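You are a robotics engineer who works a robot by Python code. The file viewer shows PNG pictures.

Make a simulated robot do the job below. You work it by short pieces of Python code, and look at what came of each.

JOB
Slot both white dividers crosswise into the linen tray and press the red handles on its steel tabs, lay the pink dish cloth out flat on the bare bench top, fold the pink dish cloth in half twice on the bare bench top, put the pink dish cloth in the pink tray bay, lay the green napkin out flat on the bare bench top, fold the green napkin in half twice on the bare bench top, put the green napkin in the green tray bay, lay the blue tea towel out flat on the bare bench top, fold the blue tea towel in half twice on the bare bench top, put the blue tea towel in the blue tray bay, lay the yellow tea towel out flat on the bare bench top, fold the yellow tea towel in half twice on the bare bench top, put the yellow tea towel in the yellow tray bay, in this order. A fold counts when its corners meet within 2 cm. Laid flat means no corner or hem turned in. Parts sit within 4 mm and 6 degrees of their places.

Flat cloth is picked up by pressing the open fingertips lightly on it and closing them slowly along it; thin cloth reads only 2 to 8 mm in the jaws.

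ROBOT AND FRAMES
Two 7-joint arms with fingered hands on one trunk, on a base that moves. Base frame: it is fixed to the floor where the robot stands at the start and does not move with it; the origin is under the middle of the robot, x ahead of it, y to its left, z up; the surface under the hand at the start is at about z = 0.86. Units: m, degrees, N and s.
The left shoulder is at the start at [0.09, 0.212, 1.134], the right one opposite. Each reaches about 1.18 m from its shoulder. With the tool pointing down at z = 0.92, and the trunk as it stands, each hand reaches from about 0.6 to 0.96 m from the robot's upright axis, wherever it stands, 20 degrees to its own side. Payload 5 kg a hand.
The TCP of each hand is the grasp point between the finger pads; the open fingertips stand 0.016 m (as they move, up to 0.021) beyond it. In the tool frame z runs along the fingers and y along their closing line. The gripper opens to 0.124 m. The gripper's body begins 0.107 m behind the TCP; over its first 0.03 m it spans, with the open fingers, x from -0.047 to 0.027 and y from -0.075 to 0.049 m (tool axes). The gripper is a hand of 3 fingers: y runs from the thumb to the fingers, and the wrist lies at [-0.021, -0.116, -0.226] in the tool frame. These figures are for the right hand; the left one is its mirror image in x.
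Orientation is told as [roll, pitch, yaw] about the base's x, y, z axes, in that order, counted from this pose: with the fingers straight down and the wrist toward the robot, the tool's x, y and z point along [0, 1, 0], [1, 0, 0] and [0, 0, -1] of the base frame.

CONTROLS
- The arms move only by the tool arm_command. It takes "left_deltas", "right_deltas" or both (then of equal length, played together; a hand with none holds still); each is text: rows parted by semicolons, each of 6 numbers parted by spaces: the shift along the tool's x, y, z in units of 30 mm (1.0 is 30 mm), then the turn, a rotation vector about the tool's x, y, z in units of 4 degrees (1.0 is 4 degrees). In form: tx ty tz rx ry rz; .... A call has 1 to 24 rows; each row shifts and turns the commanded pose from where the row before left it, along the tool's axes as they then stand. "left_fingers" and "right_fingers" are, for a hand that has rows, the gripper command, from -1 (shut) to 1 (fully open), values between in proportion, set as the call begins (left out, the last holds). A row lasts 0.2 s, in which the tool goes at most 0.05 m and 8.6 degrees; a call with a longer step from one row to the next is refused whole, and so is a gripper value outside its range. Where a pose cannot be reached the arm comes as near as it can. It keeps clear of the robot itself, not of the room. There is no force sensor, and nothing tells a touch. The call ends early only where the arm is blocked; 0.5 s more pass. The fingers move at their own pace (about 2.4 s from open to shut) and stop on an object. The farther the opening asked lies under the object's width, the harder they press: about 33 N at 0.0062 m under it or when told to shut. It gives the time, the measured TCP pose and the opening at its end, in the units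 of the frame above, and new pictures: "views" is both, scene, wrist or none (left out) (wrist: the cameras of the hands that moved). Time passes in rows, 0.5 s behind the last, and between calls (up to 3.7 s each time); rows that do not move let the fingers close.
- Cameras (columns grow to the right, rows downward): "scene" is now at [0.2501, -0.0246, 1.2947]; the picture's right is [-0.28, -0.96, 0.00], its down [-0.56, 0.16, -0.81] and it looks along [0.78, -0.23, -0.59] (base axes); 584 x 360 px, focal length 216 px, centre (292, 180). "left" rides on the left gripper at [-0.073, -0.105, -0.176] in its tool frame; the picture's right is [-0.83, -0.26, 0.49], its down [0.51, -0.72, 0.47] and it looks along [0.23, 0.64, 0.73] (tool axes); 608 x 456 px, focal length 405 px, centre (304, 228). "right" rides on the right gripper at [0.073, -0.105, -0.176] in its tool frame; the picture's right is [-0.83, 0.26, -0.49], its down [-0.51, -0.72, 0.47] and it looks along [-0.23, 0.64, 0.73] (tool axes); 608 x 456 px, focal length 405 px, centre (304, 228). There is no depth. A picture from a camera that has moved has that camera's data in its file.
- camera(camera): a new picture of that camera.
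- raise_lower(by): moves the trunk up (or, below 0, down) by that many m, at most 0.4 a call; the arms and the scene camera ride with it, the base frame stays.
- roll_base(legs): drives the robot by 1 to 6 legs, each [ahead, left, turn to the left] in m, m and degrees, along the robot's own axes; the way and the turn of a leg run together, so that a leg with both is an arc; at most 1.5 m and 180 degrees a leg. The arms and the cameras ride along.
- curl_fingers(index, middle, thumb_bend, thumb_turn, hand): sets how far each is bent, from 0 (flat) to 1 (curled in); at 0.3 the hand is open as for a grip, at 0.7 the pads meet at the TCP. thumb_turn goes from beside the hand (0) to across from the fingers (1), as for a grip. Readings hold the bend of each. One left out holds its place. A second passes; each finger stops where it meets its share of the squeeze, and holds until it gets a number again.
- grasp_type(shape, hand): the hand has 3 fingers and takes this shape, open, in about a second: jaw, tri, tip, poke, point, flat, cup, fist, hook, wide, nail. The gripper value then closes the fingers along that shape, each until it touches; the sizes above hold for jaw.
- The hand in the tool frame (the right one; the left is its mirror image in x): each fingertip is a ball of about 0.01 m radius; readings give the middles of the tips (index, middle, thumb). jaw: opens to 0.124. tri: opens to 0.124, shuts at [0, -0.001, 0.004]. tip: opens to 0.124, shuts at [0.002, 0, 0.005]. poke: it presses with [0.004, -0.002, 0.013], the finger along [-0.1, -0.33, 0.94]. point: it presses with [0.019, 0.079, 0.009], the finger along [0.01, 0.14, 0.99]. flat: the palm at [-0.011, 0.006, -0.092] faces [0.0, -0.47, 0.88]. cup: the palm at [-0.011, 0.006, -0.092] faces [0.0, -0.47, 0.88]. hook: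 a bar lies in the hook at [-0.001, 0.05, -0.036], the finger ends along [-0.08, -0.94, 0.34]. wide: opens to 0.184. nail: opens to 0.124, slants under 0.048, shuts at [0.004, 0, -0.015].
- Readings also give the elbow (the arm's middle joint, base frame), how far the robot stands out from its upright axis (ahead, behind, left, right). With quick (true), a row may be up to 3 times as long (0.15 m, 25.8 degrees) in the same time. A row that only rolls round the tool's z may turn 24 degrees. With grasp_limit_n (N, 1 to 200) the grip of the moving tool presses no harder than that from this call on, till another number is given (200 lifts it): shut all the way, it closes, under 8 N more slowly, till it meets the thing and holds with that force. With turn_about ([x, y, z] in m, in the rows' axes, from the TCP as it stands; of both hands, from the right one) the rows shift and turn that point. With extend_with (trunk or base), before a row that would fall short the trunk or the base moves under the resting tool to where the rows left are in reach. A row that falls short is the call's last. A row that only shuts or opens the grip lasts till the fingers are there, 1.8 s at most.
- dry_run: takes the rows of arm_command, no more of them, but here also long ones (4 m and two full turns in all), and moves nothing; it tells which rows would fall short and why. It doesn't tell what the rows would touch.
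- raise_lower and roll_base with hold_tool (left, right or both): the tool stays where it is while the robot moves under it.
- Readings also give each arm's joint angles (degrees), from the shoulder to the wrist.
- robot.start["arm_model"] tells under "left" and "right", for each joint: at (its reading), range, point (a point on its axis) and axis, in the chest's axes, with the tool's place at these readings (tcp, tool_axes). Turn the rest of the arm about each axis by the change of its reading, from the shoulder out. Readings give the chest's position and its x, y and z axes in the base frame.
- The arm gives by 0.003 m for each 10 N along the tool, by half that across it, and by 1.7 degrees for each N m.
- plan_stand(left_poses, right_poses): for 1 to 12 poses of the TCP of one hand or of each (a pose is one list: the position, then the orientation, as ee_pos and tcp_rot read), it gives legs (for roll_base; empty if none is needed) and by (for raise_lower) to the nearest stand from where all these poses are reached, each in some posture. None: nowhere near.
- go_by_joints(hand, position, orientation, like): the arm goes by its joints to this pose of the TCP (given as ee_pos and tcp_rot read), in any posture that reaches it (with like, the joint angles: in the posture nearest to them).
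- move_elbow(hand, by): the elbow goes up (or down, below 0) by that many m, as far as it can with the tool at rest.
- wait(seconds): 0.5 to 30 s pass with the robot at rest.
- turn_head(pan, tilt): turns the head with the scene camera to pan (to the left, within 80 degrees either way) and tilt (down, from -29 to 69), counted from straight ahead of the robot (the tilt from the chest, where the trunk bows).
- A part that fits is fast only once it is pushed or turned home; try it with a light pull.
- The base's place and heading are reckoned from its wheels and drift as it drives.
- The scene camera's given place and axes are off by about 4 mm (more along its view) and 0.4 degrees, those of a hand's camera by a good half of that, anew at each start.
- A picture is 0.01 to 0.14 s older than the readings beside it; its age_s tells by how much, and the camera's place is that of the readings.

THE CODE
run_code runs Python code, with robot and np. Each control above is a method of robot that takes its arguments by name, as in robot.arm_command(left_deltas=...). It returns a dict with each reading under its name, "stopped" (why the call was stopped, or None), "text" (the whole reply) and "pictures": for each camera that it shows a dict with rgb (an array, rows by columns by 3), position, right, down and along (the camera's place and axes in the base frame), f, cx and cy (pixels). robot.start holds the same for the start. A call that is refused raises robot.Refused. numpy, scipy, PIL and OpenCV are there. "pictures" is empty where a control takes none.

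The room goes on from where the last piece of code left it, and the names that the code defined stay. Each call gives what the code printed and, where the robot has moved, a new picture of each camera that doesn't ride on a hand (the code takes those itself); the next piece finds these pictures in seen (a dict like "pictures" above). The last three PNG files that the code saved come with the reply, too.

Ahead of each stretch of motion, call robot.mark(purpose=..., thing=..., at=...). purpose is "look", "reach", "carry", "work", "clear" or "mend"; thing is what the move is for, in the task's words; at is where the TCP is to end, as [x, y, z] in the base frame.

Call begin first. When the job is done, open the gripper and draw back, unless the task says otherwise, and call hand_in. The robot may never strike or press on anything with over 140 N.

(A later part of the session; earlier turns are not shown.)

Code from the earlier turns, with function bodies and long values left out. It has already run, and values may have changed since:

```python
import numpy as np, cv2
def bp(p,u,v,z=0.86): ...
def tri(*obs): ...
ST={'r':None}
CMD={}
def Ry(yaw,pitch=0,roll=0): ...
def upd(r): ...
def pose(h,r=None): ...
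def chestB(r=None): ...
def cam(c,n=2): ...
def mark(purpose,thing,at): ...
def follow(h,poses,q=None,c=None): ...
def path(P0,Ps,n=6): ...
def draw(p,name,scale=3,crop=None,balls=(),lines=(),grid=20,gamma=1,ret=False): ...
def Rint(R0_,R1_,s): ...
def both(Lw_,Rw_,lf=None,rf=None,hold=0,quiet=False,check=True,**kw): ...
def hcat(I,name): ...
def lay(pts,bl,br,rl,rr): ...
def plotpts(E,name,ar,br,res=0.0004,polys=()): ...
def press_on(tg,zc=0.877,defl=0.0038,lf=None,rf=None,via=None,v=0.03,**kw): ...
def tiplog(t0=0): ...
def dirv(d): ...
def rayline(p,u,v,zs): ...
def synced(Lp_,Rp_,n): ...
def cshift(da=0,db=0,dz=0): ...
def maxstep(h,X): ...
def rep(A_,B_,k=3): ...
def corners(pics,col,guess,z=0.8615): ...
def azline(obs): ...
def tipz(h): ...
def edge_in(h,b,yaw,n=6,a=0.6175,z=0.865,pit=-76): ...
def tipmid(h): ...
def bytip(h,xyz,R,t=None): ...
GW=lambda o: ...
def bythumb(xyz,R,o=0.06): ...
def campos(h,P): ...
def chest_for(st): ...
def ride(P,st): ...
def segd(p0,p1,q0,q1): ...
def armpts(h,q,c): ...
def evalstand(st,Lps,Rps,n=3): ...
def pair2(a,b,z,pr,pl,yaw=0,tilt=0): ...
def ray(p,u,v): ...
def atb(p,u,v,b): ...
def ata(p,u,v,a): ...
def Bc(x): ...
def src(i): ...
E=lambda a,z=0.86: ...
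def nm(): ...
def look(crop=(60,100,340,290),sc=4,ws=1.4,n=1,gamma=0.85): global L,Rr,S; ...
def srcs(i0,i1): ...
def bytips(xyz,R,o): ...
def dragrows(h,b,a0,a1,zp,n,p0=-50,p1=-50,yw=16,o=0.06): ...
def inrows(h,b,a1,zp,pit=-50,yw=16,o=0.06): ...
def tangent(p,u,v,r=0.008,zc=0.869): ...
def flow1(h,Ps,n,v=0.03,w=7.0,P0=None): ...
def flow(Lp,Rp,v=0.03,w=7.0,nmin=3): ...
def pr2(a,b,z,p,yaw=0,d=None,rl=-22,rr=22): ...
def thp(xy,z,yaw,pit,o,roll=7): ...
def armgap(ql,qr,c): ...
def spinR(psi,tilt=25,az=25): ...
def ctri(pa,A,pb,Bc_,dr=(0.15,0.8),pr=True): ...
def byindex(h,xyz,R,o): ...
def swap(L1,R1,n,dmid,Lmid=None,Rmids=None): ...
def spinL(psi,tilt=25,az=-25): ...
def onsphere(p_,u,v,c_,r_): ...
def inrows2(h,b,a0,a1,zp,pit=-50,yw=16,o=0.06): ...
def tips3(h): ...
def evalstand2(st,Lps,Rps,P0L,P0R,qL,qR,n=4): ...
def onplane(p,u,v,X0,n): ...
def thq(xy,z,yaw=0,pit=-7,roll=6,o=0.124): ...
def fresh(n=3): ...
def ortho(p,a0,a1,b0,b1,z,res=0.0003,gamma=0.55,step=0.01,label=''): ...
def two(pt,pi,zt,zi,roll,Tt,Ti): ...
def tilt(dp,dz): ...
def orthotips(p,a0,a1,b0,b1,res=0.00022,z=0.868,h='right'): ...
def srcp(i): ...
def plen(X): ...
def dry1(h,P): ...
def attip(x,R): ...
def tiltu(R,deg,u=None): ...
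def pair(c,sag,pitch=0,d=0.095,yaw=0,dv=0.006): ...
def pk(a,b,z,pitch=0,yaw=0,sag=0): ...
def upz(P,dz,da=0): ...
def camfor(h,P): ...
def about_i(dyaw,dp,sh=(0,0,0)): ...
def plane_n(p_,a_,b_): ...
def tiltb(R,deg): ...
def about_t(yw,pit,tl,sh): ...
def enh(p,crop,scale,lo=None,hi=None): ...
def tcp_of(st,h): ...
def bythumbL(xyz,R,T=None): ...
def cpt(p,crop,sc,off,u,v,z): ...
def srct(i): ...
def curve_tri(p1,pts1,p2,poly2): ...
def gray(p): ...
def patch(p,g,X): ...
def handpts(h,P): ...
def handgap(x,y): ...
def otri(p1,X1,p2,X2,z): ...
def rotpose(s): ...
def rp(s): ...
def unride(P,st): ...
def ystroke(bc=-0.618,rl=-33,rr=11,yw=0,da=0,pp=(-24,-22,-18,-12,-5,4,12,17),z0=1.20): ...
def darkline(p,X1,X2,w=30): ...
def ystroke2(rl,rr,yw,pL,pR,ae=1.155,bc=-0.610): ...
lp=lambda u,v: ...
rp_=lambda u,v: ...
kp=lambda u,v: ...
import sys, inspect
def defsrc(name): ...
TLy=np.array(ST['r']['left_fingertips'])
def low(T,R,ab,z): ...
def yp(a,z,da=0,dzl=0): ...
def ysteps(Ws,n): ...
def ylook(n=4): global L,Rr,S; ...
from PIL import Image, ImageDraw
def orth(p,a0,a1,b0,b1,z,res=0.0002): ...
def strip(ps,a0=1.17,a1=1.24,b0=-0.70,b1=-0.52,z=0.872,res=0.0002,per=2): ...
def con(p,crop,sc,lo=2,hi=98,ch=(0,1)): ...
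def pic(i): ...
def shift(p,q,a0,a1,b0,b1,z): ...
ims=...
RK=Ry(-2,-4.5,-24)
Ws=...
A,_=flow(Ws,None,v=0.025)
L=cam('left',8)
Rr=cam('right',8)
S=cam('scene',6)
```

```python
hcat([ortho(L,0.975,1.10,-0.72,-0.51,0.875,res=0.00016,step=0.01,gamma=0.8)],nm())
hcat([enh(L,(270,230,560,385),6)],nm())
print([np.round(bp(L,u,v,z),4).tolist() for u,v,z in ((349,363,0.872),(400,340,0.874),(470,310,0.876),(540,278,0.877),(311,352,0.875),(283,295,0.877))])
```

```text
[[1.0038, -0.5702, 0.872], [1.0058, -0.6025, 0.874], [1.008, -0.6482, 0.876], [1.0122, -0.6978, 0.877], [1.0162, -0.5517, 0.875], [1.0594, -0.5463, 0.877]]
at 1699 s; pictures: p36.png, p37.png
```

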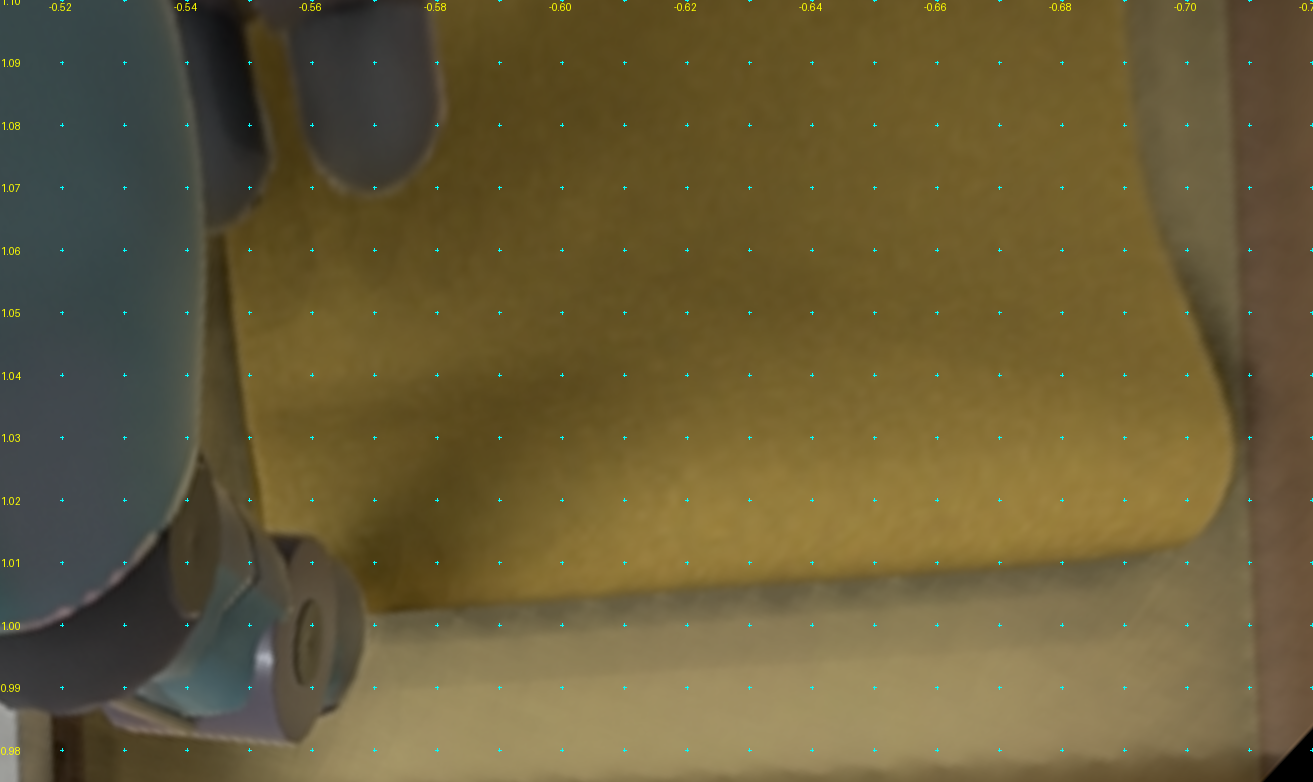

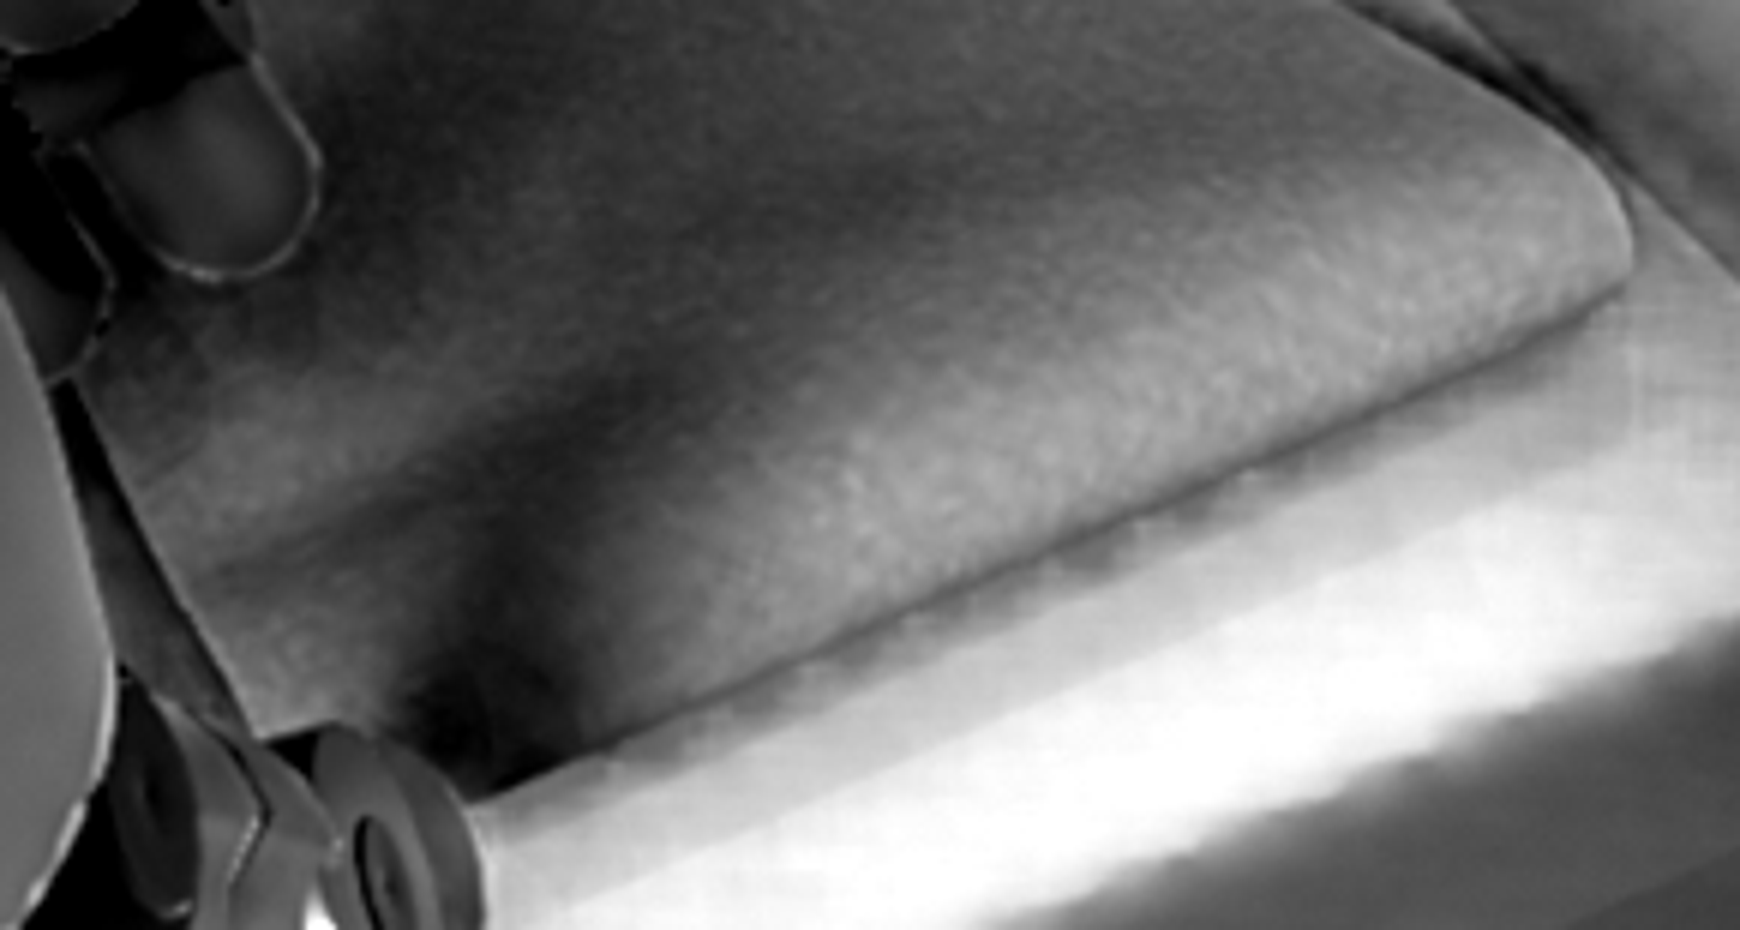

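```python
Lk0,Rk0=L,Rr
RK=Ry(-1,-3.8,-24)
def kp_(a,z,b=-0.567,R=None,T=None): return bythumbL((a,b,z),RK if R is None else R,TLy if T is None else T)
A=[kp_(0.984,0.896,-0.562),kp_(0.987,0.889),kp_(0.993,0.8865),kp_(0.999,0.886),kp_(1.005,0.8858),kp_(1.009,0.8856)]
print(np.round(A[-1][0]+TLy@RK.T,4).tolist())
mark('mend','yellow tea towel',A[-1][0])
r=both(A,None,quiet=True)
def klook(prev):
    global L,Rr
    print(np.round(tipz('left'),4).tolist())
    L=cam('left',8); Rr=cam('right',10)
    strip([prev,Rr],a0=1.18,a1=1.25)
    hcat([draw(L,None,scale=3,crop=(220,200,560,456),gamma=0.7,grid=20,ret=True),draw(Rr,None,scale=3,crop=(40,160,340,416),gamma=0.7,grid=20,ret=True)],nm())
klook(Rk0); Lk1,Rk1=L,Rr
```

```text
[[1.075, -0.5768, 0.894], [1.0758, -0.5544, 0.8839], [1.009, -0.567, 0.8856]]
[[1.0755, -0.5795, 0.8946], [1.0771, -0.5563, 0.8841], [1.0092, -0.5694, 0.8871]]
at 1701 s; pictures: scene, p38.png, p39.png
```

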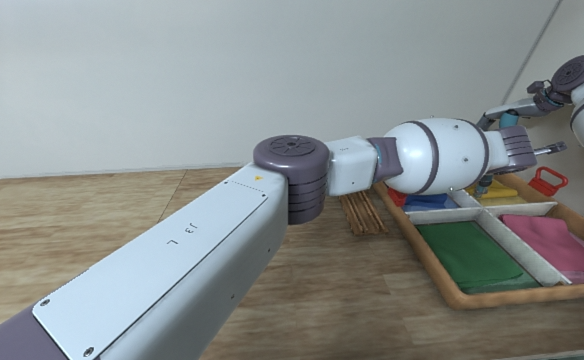

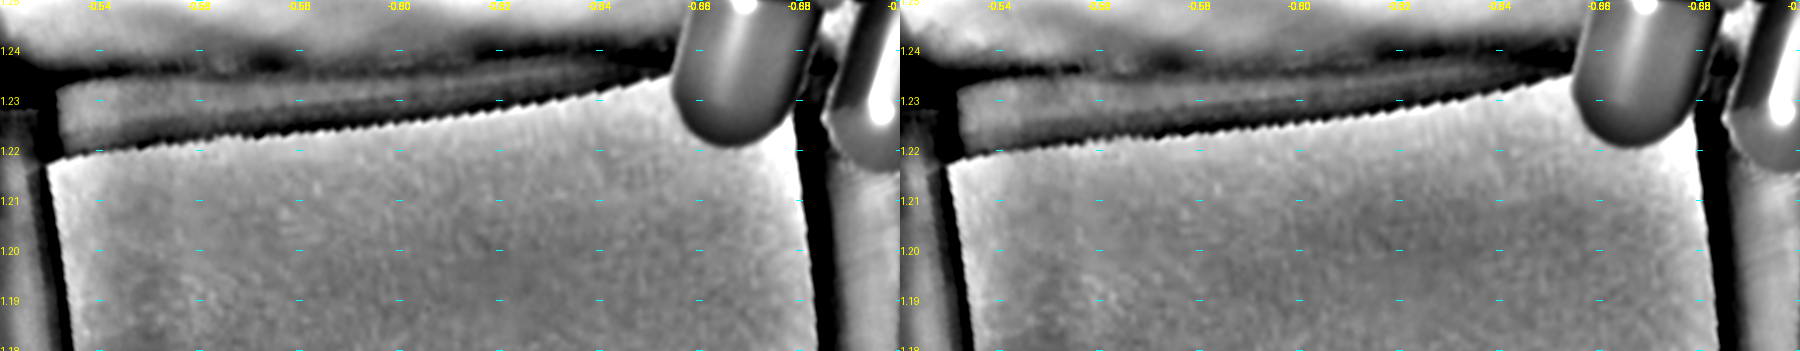

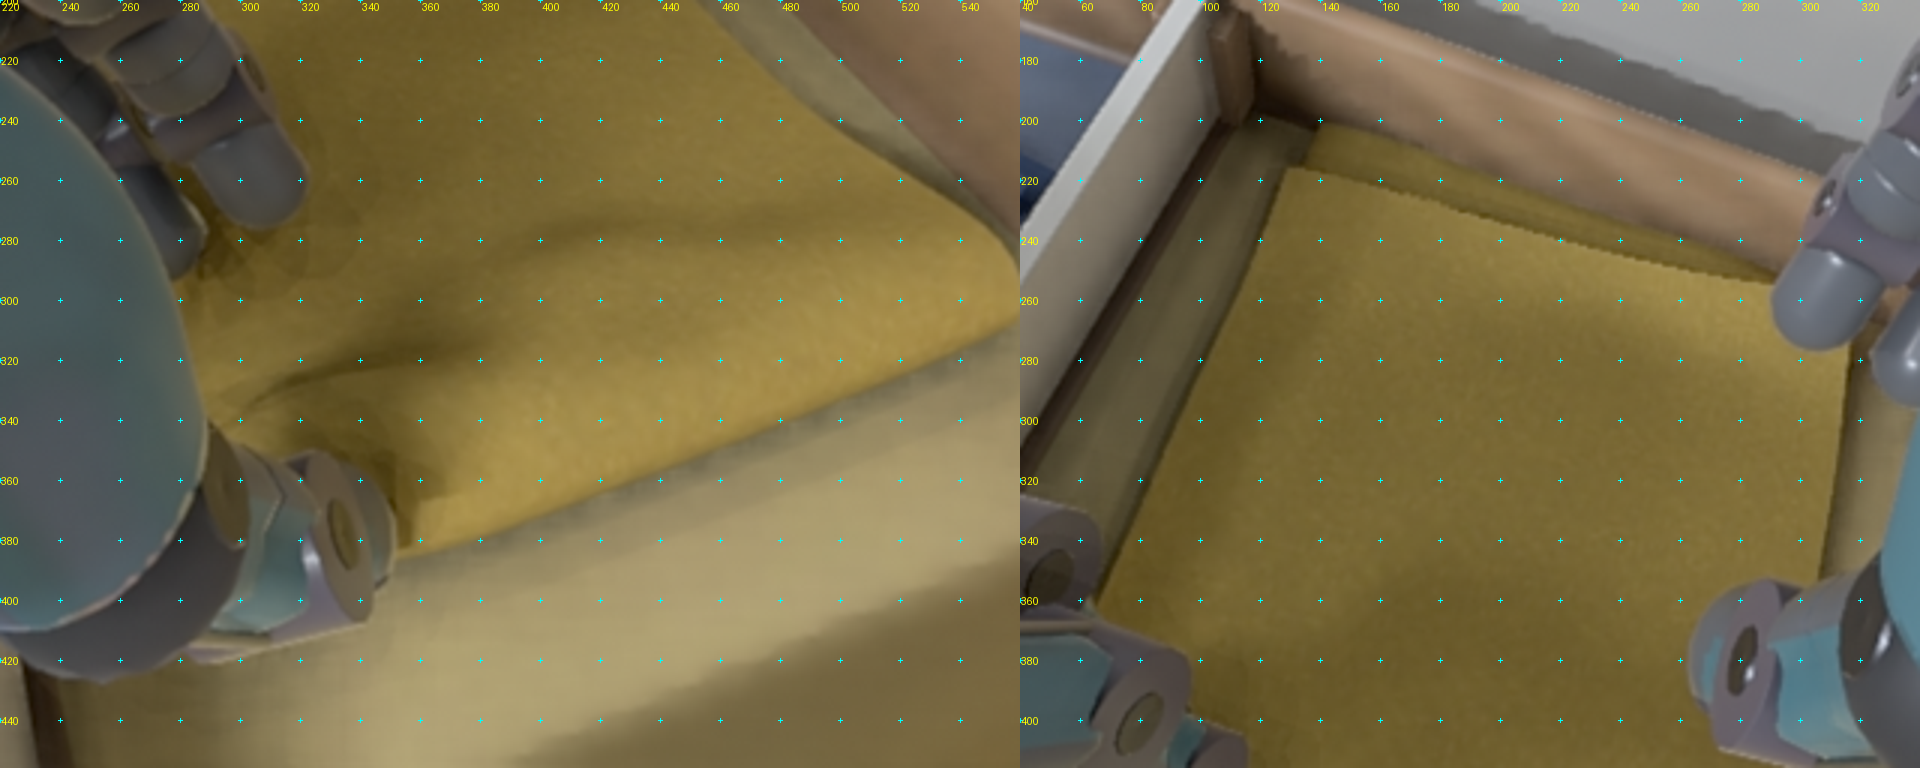

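```python
RK2=Ry(-1,-7.6,-24)
A=[kp_(1.012,0.8835,R=Rint(RK,RK2,0.4)),kp_(1.013,0.8805,R=Rint(RK,RK2,0.8)),kp_(1.013,0.8780,R=RK2)]
print(np.round(A[-1][0]+TLy@RK2.T,4).tolist())
mark('mend','yellow tea towel',A[-1][0])
r=both(A,None,quiet=True)
print(np.round(tipz('left'),4).tolist(),ST['r']['left_bend'])
Lk2=cam('left',4)
r=upd(robot.curl_fingers(index=0.47,middle=0.47,hand='left'))
print(ST['r']['left_bend'],ST['r']['left_fingertips'])
klook(Rk1); Lk3,Rk3=L,Rr
hcat([enh(Lk2,(270,230,560,400),3),enh(L,(270,230,560,400),3)],nm())
```

```text
[[1.0783, -0.5768, 0.8907], [1.0798, -0.5544, 0.8807], [1.013, -0.567, 0.878]]
[[1.0794, -0.5788, 0.8905], [1.0818, -0.5556, 0.8799], [1.0145, -0.5693, 0.8801]] [0.55, 0.55, 0.54, 1.0]
[0.47, 0.47, 0.54, 1.0] [[-0.0085, 0.0447, 0.0053], [0.0164, 0.0443, 0.0051], [-0.0009, -0.0336, 0.0031]]
[[1.0919, -0.5786, 0.8911], [1.0932, -0.5558, 0.8811], [1.0145, -0.5693, 0.8799]]
at 1703 s; pictures: scene, p0.png, p1.png, p2.png
```

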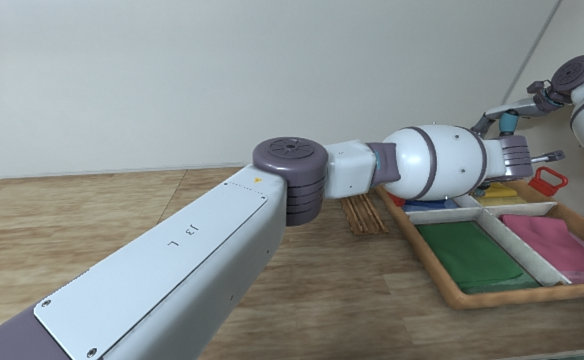

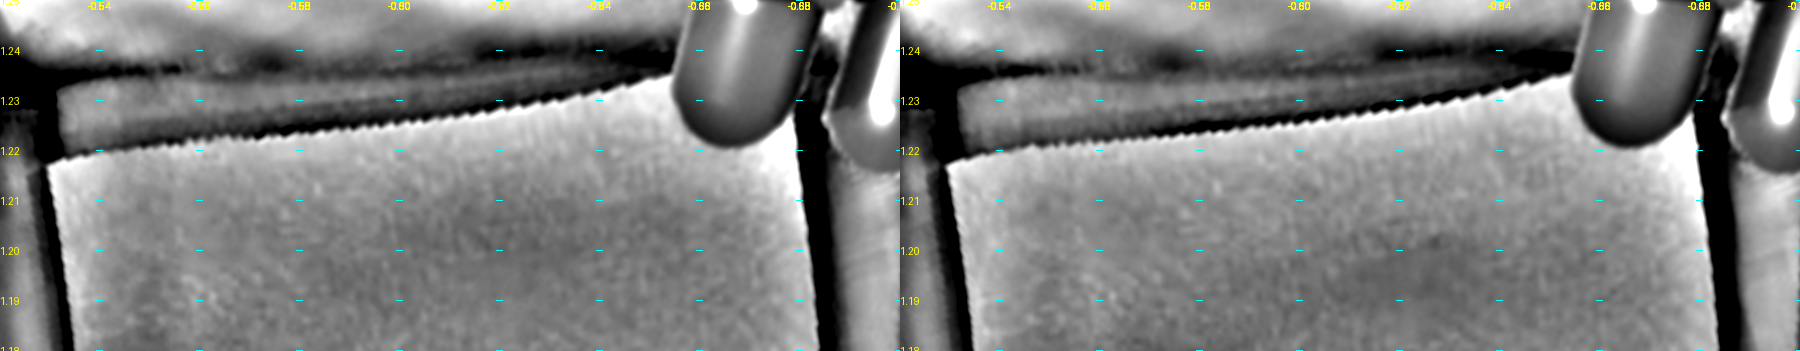

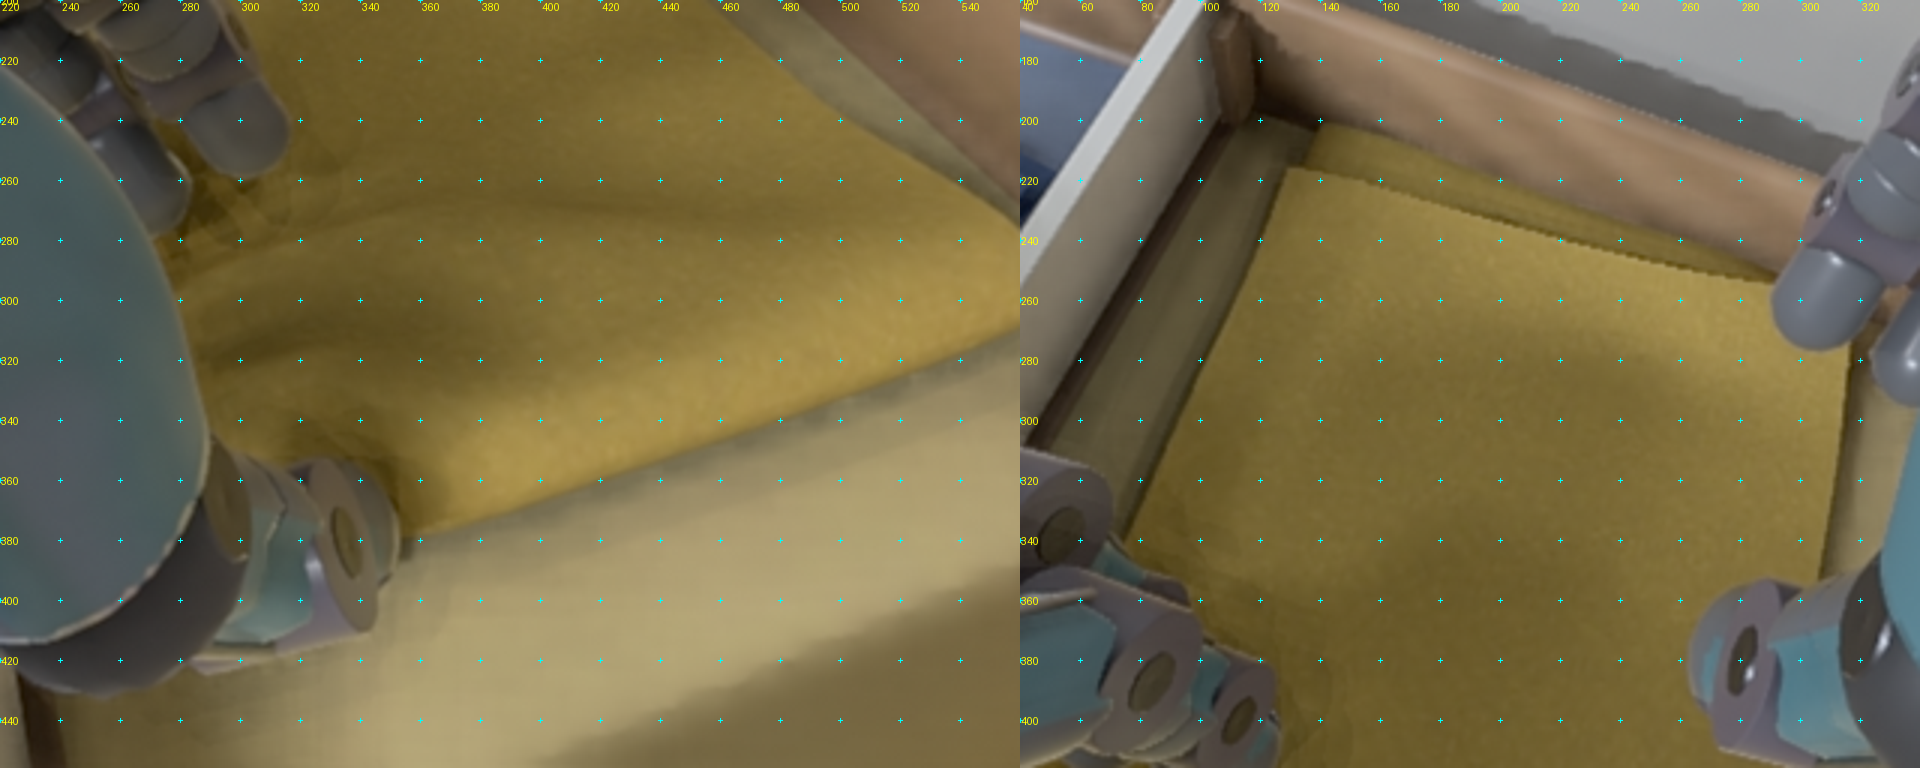

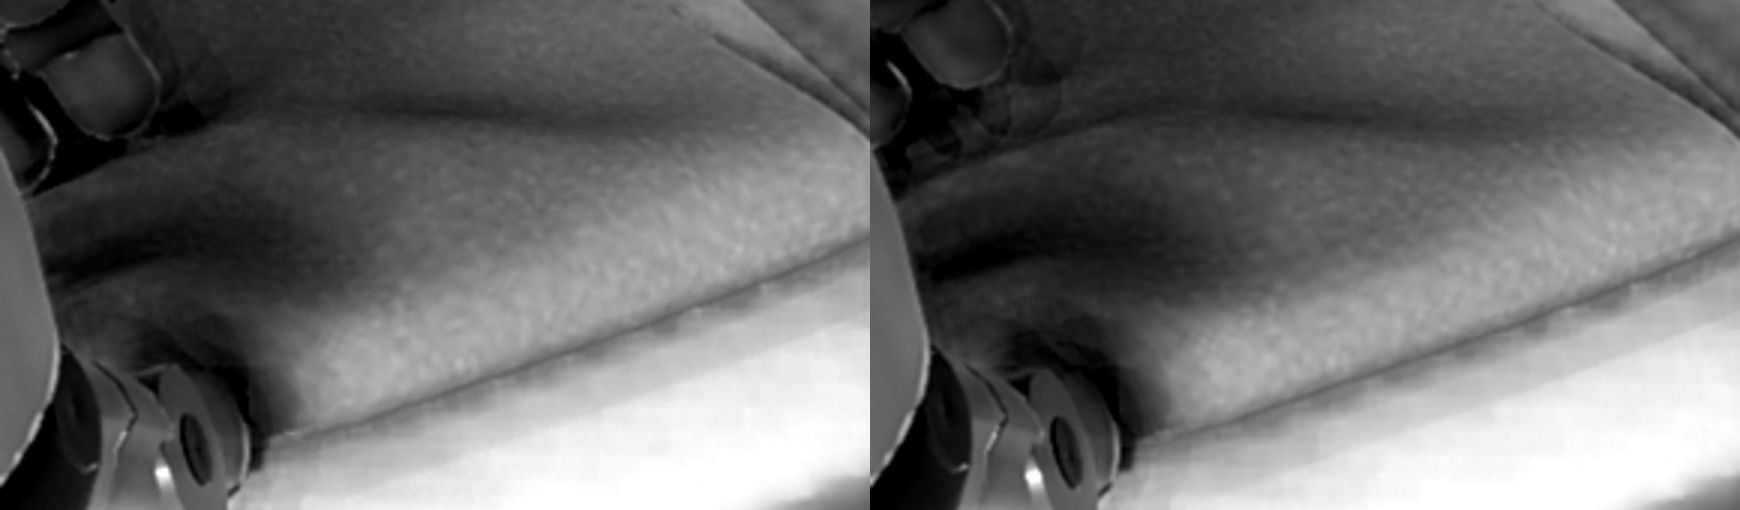

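```python
T3=np.array([[-0.0085,0.0447,0.0053],[0.0164,0.0443,0.0051],TLy[2]])
RK3=Ry(-1,-4.6,-24)
A=[kp_(1.013,0.8772,R=Rint(RK2,RK3,0.6),T=T3),kp_(1.013,0.8765,R=RK3,T=T3)]
print(np.round(A[-1][0]+T3@RK3.T,4).tolist())
mark('mend','yellow tea towel',A[-1][0])
r=both(A,None,quiet=True)
print(np.round(tipz('left'),4).tolist(),ST['r']['left_bend'])
Lk4=cam('left',4)
r=upd(robot.curl_fingers(index=0.39,middle=0.39,hand='left'))
print(ST['r']['left_bend'],ST['r']['left_fingertips'])
klook(Rk3); Lk5,Rk5=L,Rr
hcat([enh(Lk4,(270,230,560,400),3),enh(L,(270,230,560,400),3)],nm())
```

```text
[[1.0913, -0.5765, 0.8859], [1.0921, -0.5537, 0.876], [1.013, -0.567, 0.8765]]
[[1.0928, -0.5787, 0.89], [1.0943, -0.5578, 0.88], [1.0142, -0.5697, 0.8815]] [0.47, 0.47, 0.54, 1.0]
[0.39, 0.4, 0.54, 1.0] [[-0.0087, 0.0565, 0.0052], [0.0159, 0.0572, 0.0054], [-0.001, -0.0345, 0.0036]]
[[1.1042, -0.579, 0.8904], [1.1061, -0.5567, 0.8802], [1.0138, -0.5695, 0.8814]]
at 1705 s; pictures: scene, p3.png, p4.png, p5.png
```

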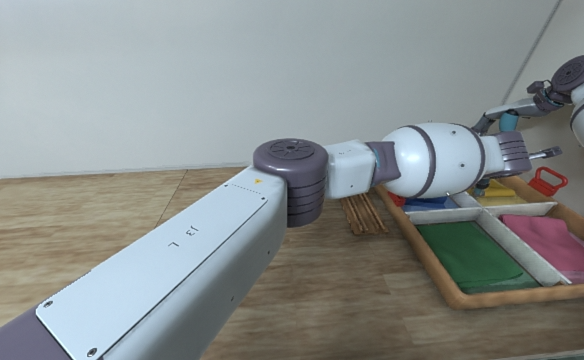

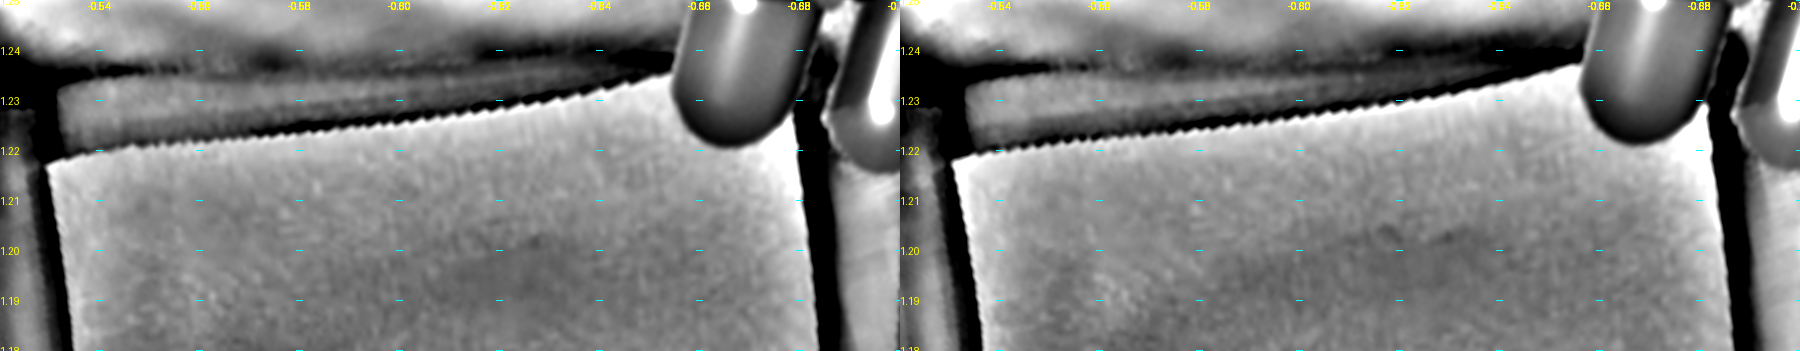

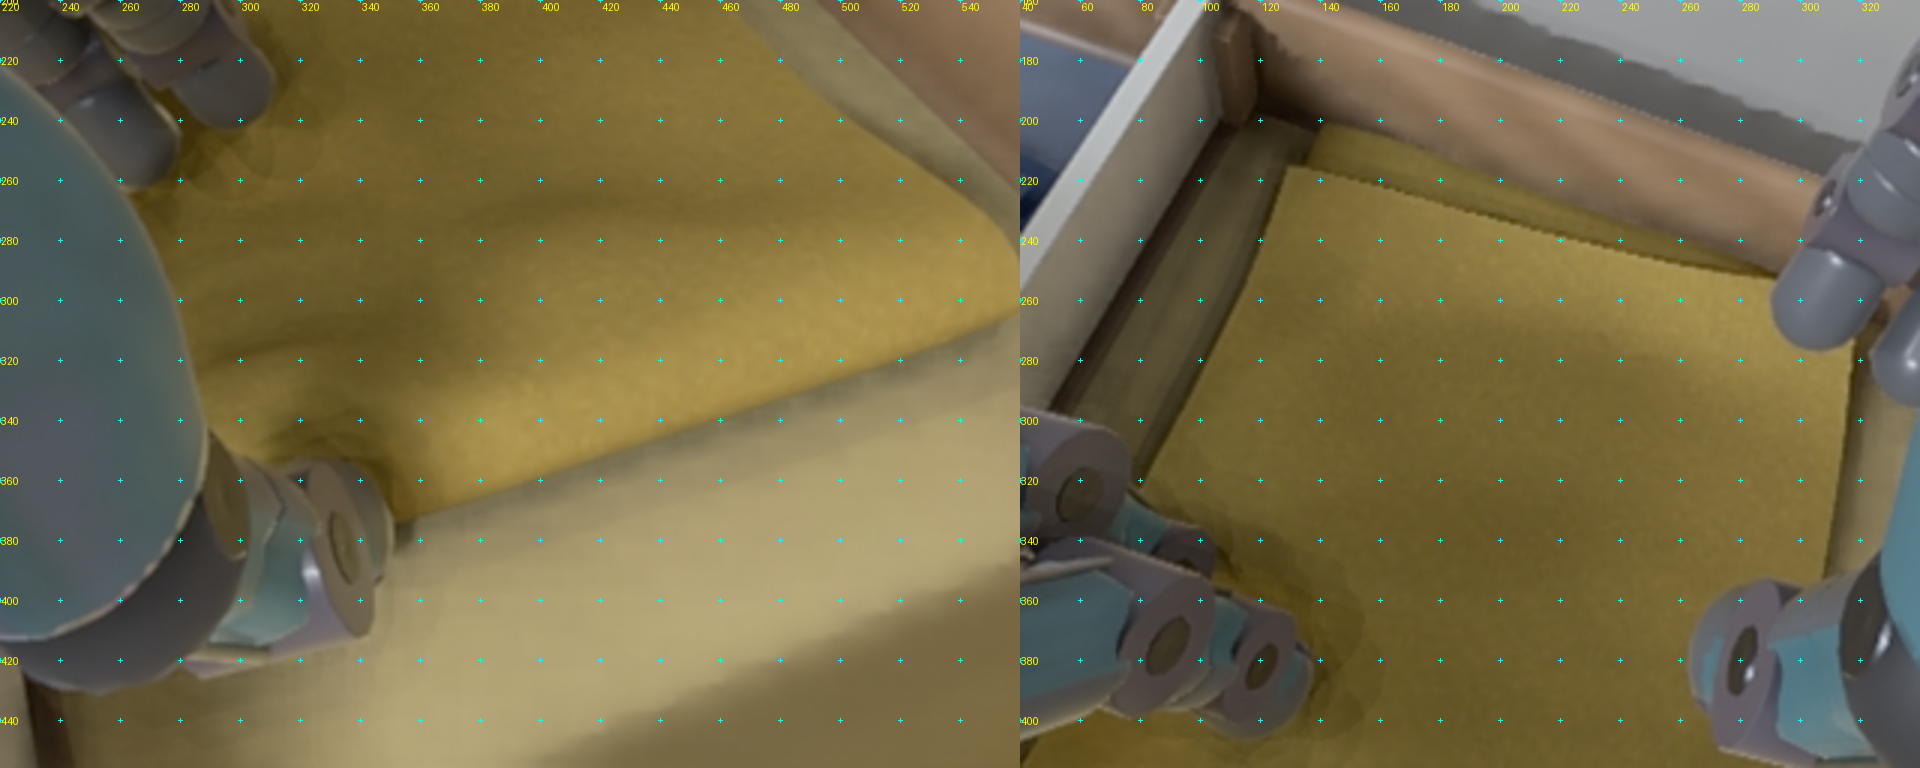

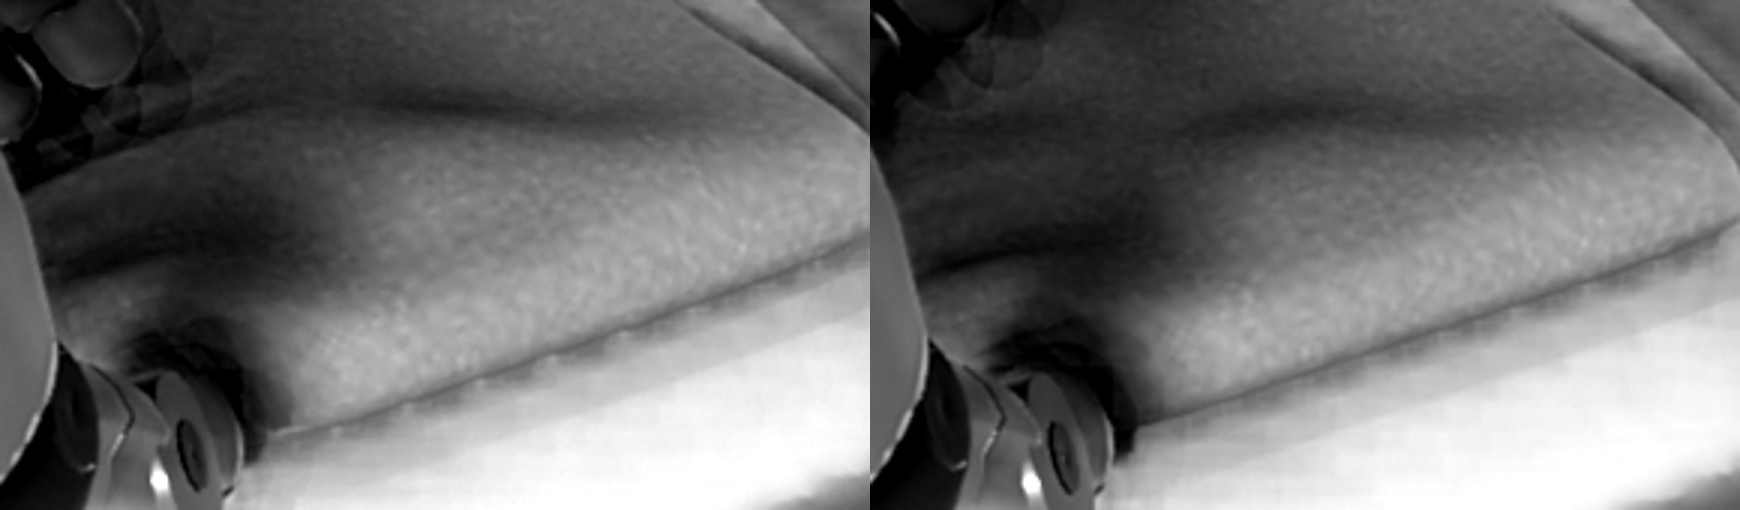

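```python
Rr=cam('right',20); Rk5=Rr
def orthimg(p,a0,a1,b0,b1,z,res,lo=2,hi=98,da=0.01,db=0.01):
    im,aa,bb=orth(p,a0,a1,b0,b1,z,res); g=im[...,:2].mean(2); x,y=np.percentile(g,[lo,hi])
    I=Image.fromarray(np.clip((g-x)/(y-x)*255,0,255).astype(np.uint8)).convert('RGB'); D=ImageDraw.Draw(I)
    for a in np.arange(np.ceil(a0/da)*da,a1,da):
        yy=(a1-a)/res; D.text((0,yy-5),'%.2f'%a,fill=(255,255,0))
        for b in np.arange(np.ceil(b0/db)*db,b1,db):
            xx=(b1-b)/res; D.line([(xx,yy-2),(xx,yy+2)],fill=(0,255,255))
    for b in np.arange(np.ceil(b0/(2*db))*2*db,b1,2*db): D.text(((b1-b)/res-12,0),'%.2f'%b,fill=(255,255,0))
    return I
hcat([orthimg(p,1.09,1.245,-0.62,-0.51,0.875,0.00017,10,99) for p in (Rk0,Rk3,Rk5)],nm())
```

```text
at 1705 s; pictures: p6.png
```

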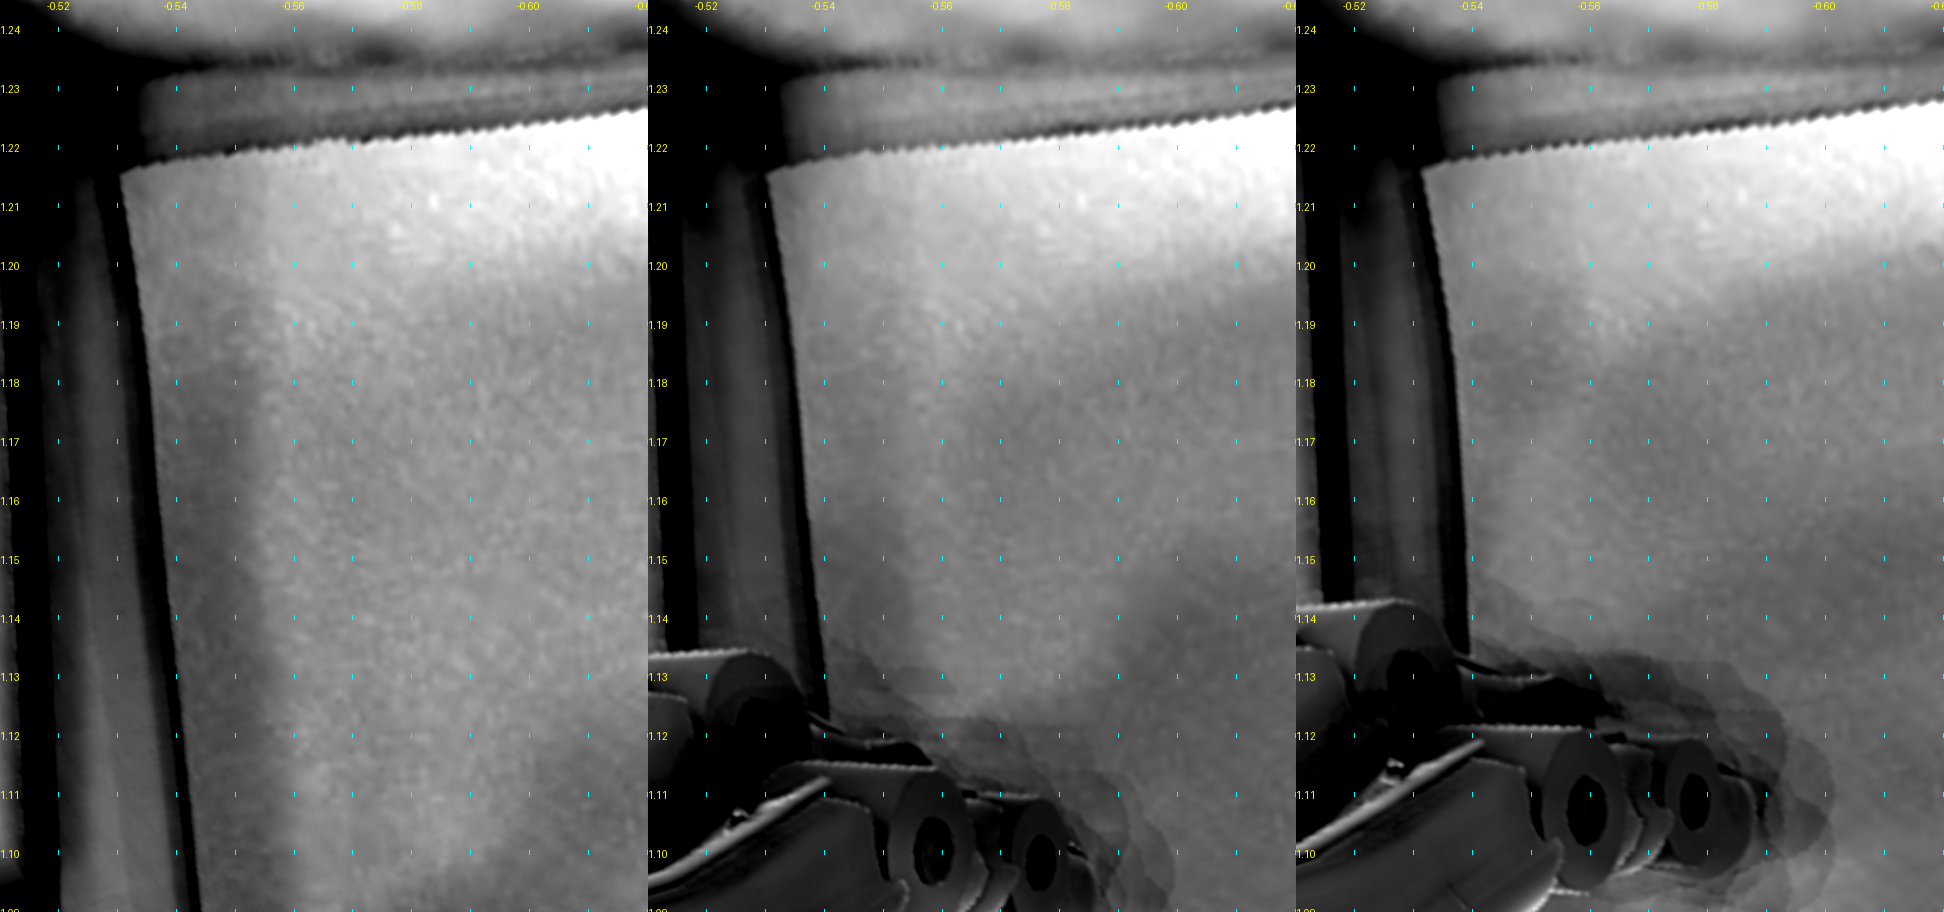

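```python
L=cam('left',16); Lk5=L
ims=[orthimg(p,0.99,1.12,-0.72,-0.53,0.874,0.0002,3,97) for p in (Lk0,Lk1,Lk3,Lk5)]
w,h=ims[0].size; O=Image.new('RGB',(2*w,2*h))
for k,I in enumerate(ims): O.paste(I,((k%2)*w,(k//2)*h))
O.save(nm())
S=cam('scene',8); print(shift(pic(1275),S,0.64,0.78,-0.42,-0.27,0.91),shift(pic(1275),S,0.66,0.86,-0.22,-0.1,0.86))
```

```text
(np.int64(0), np.int64(0), 0.99) (np.int64(0), np.int64(0), 0.99)
at 1705 s; pictures: p7.png
```

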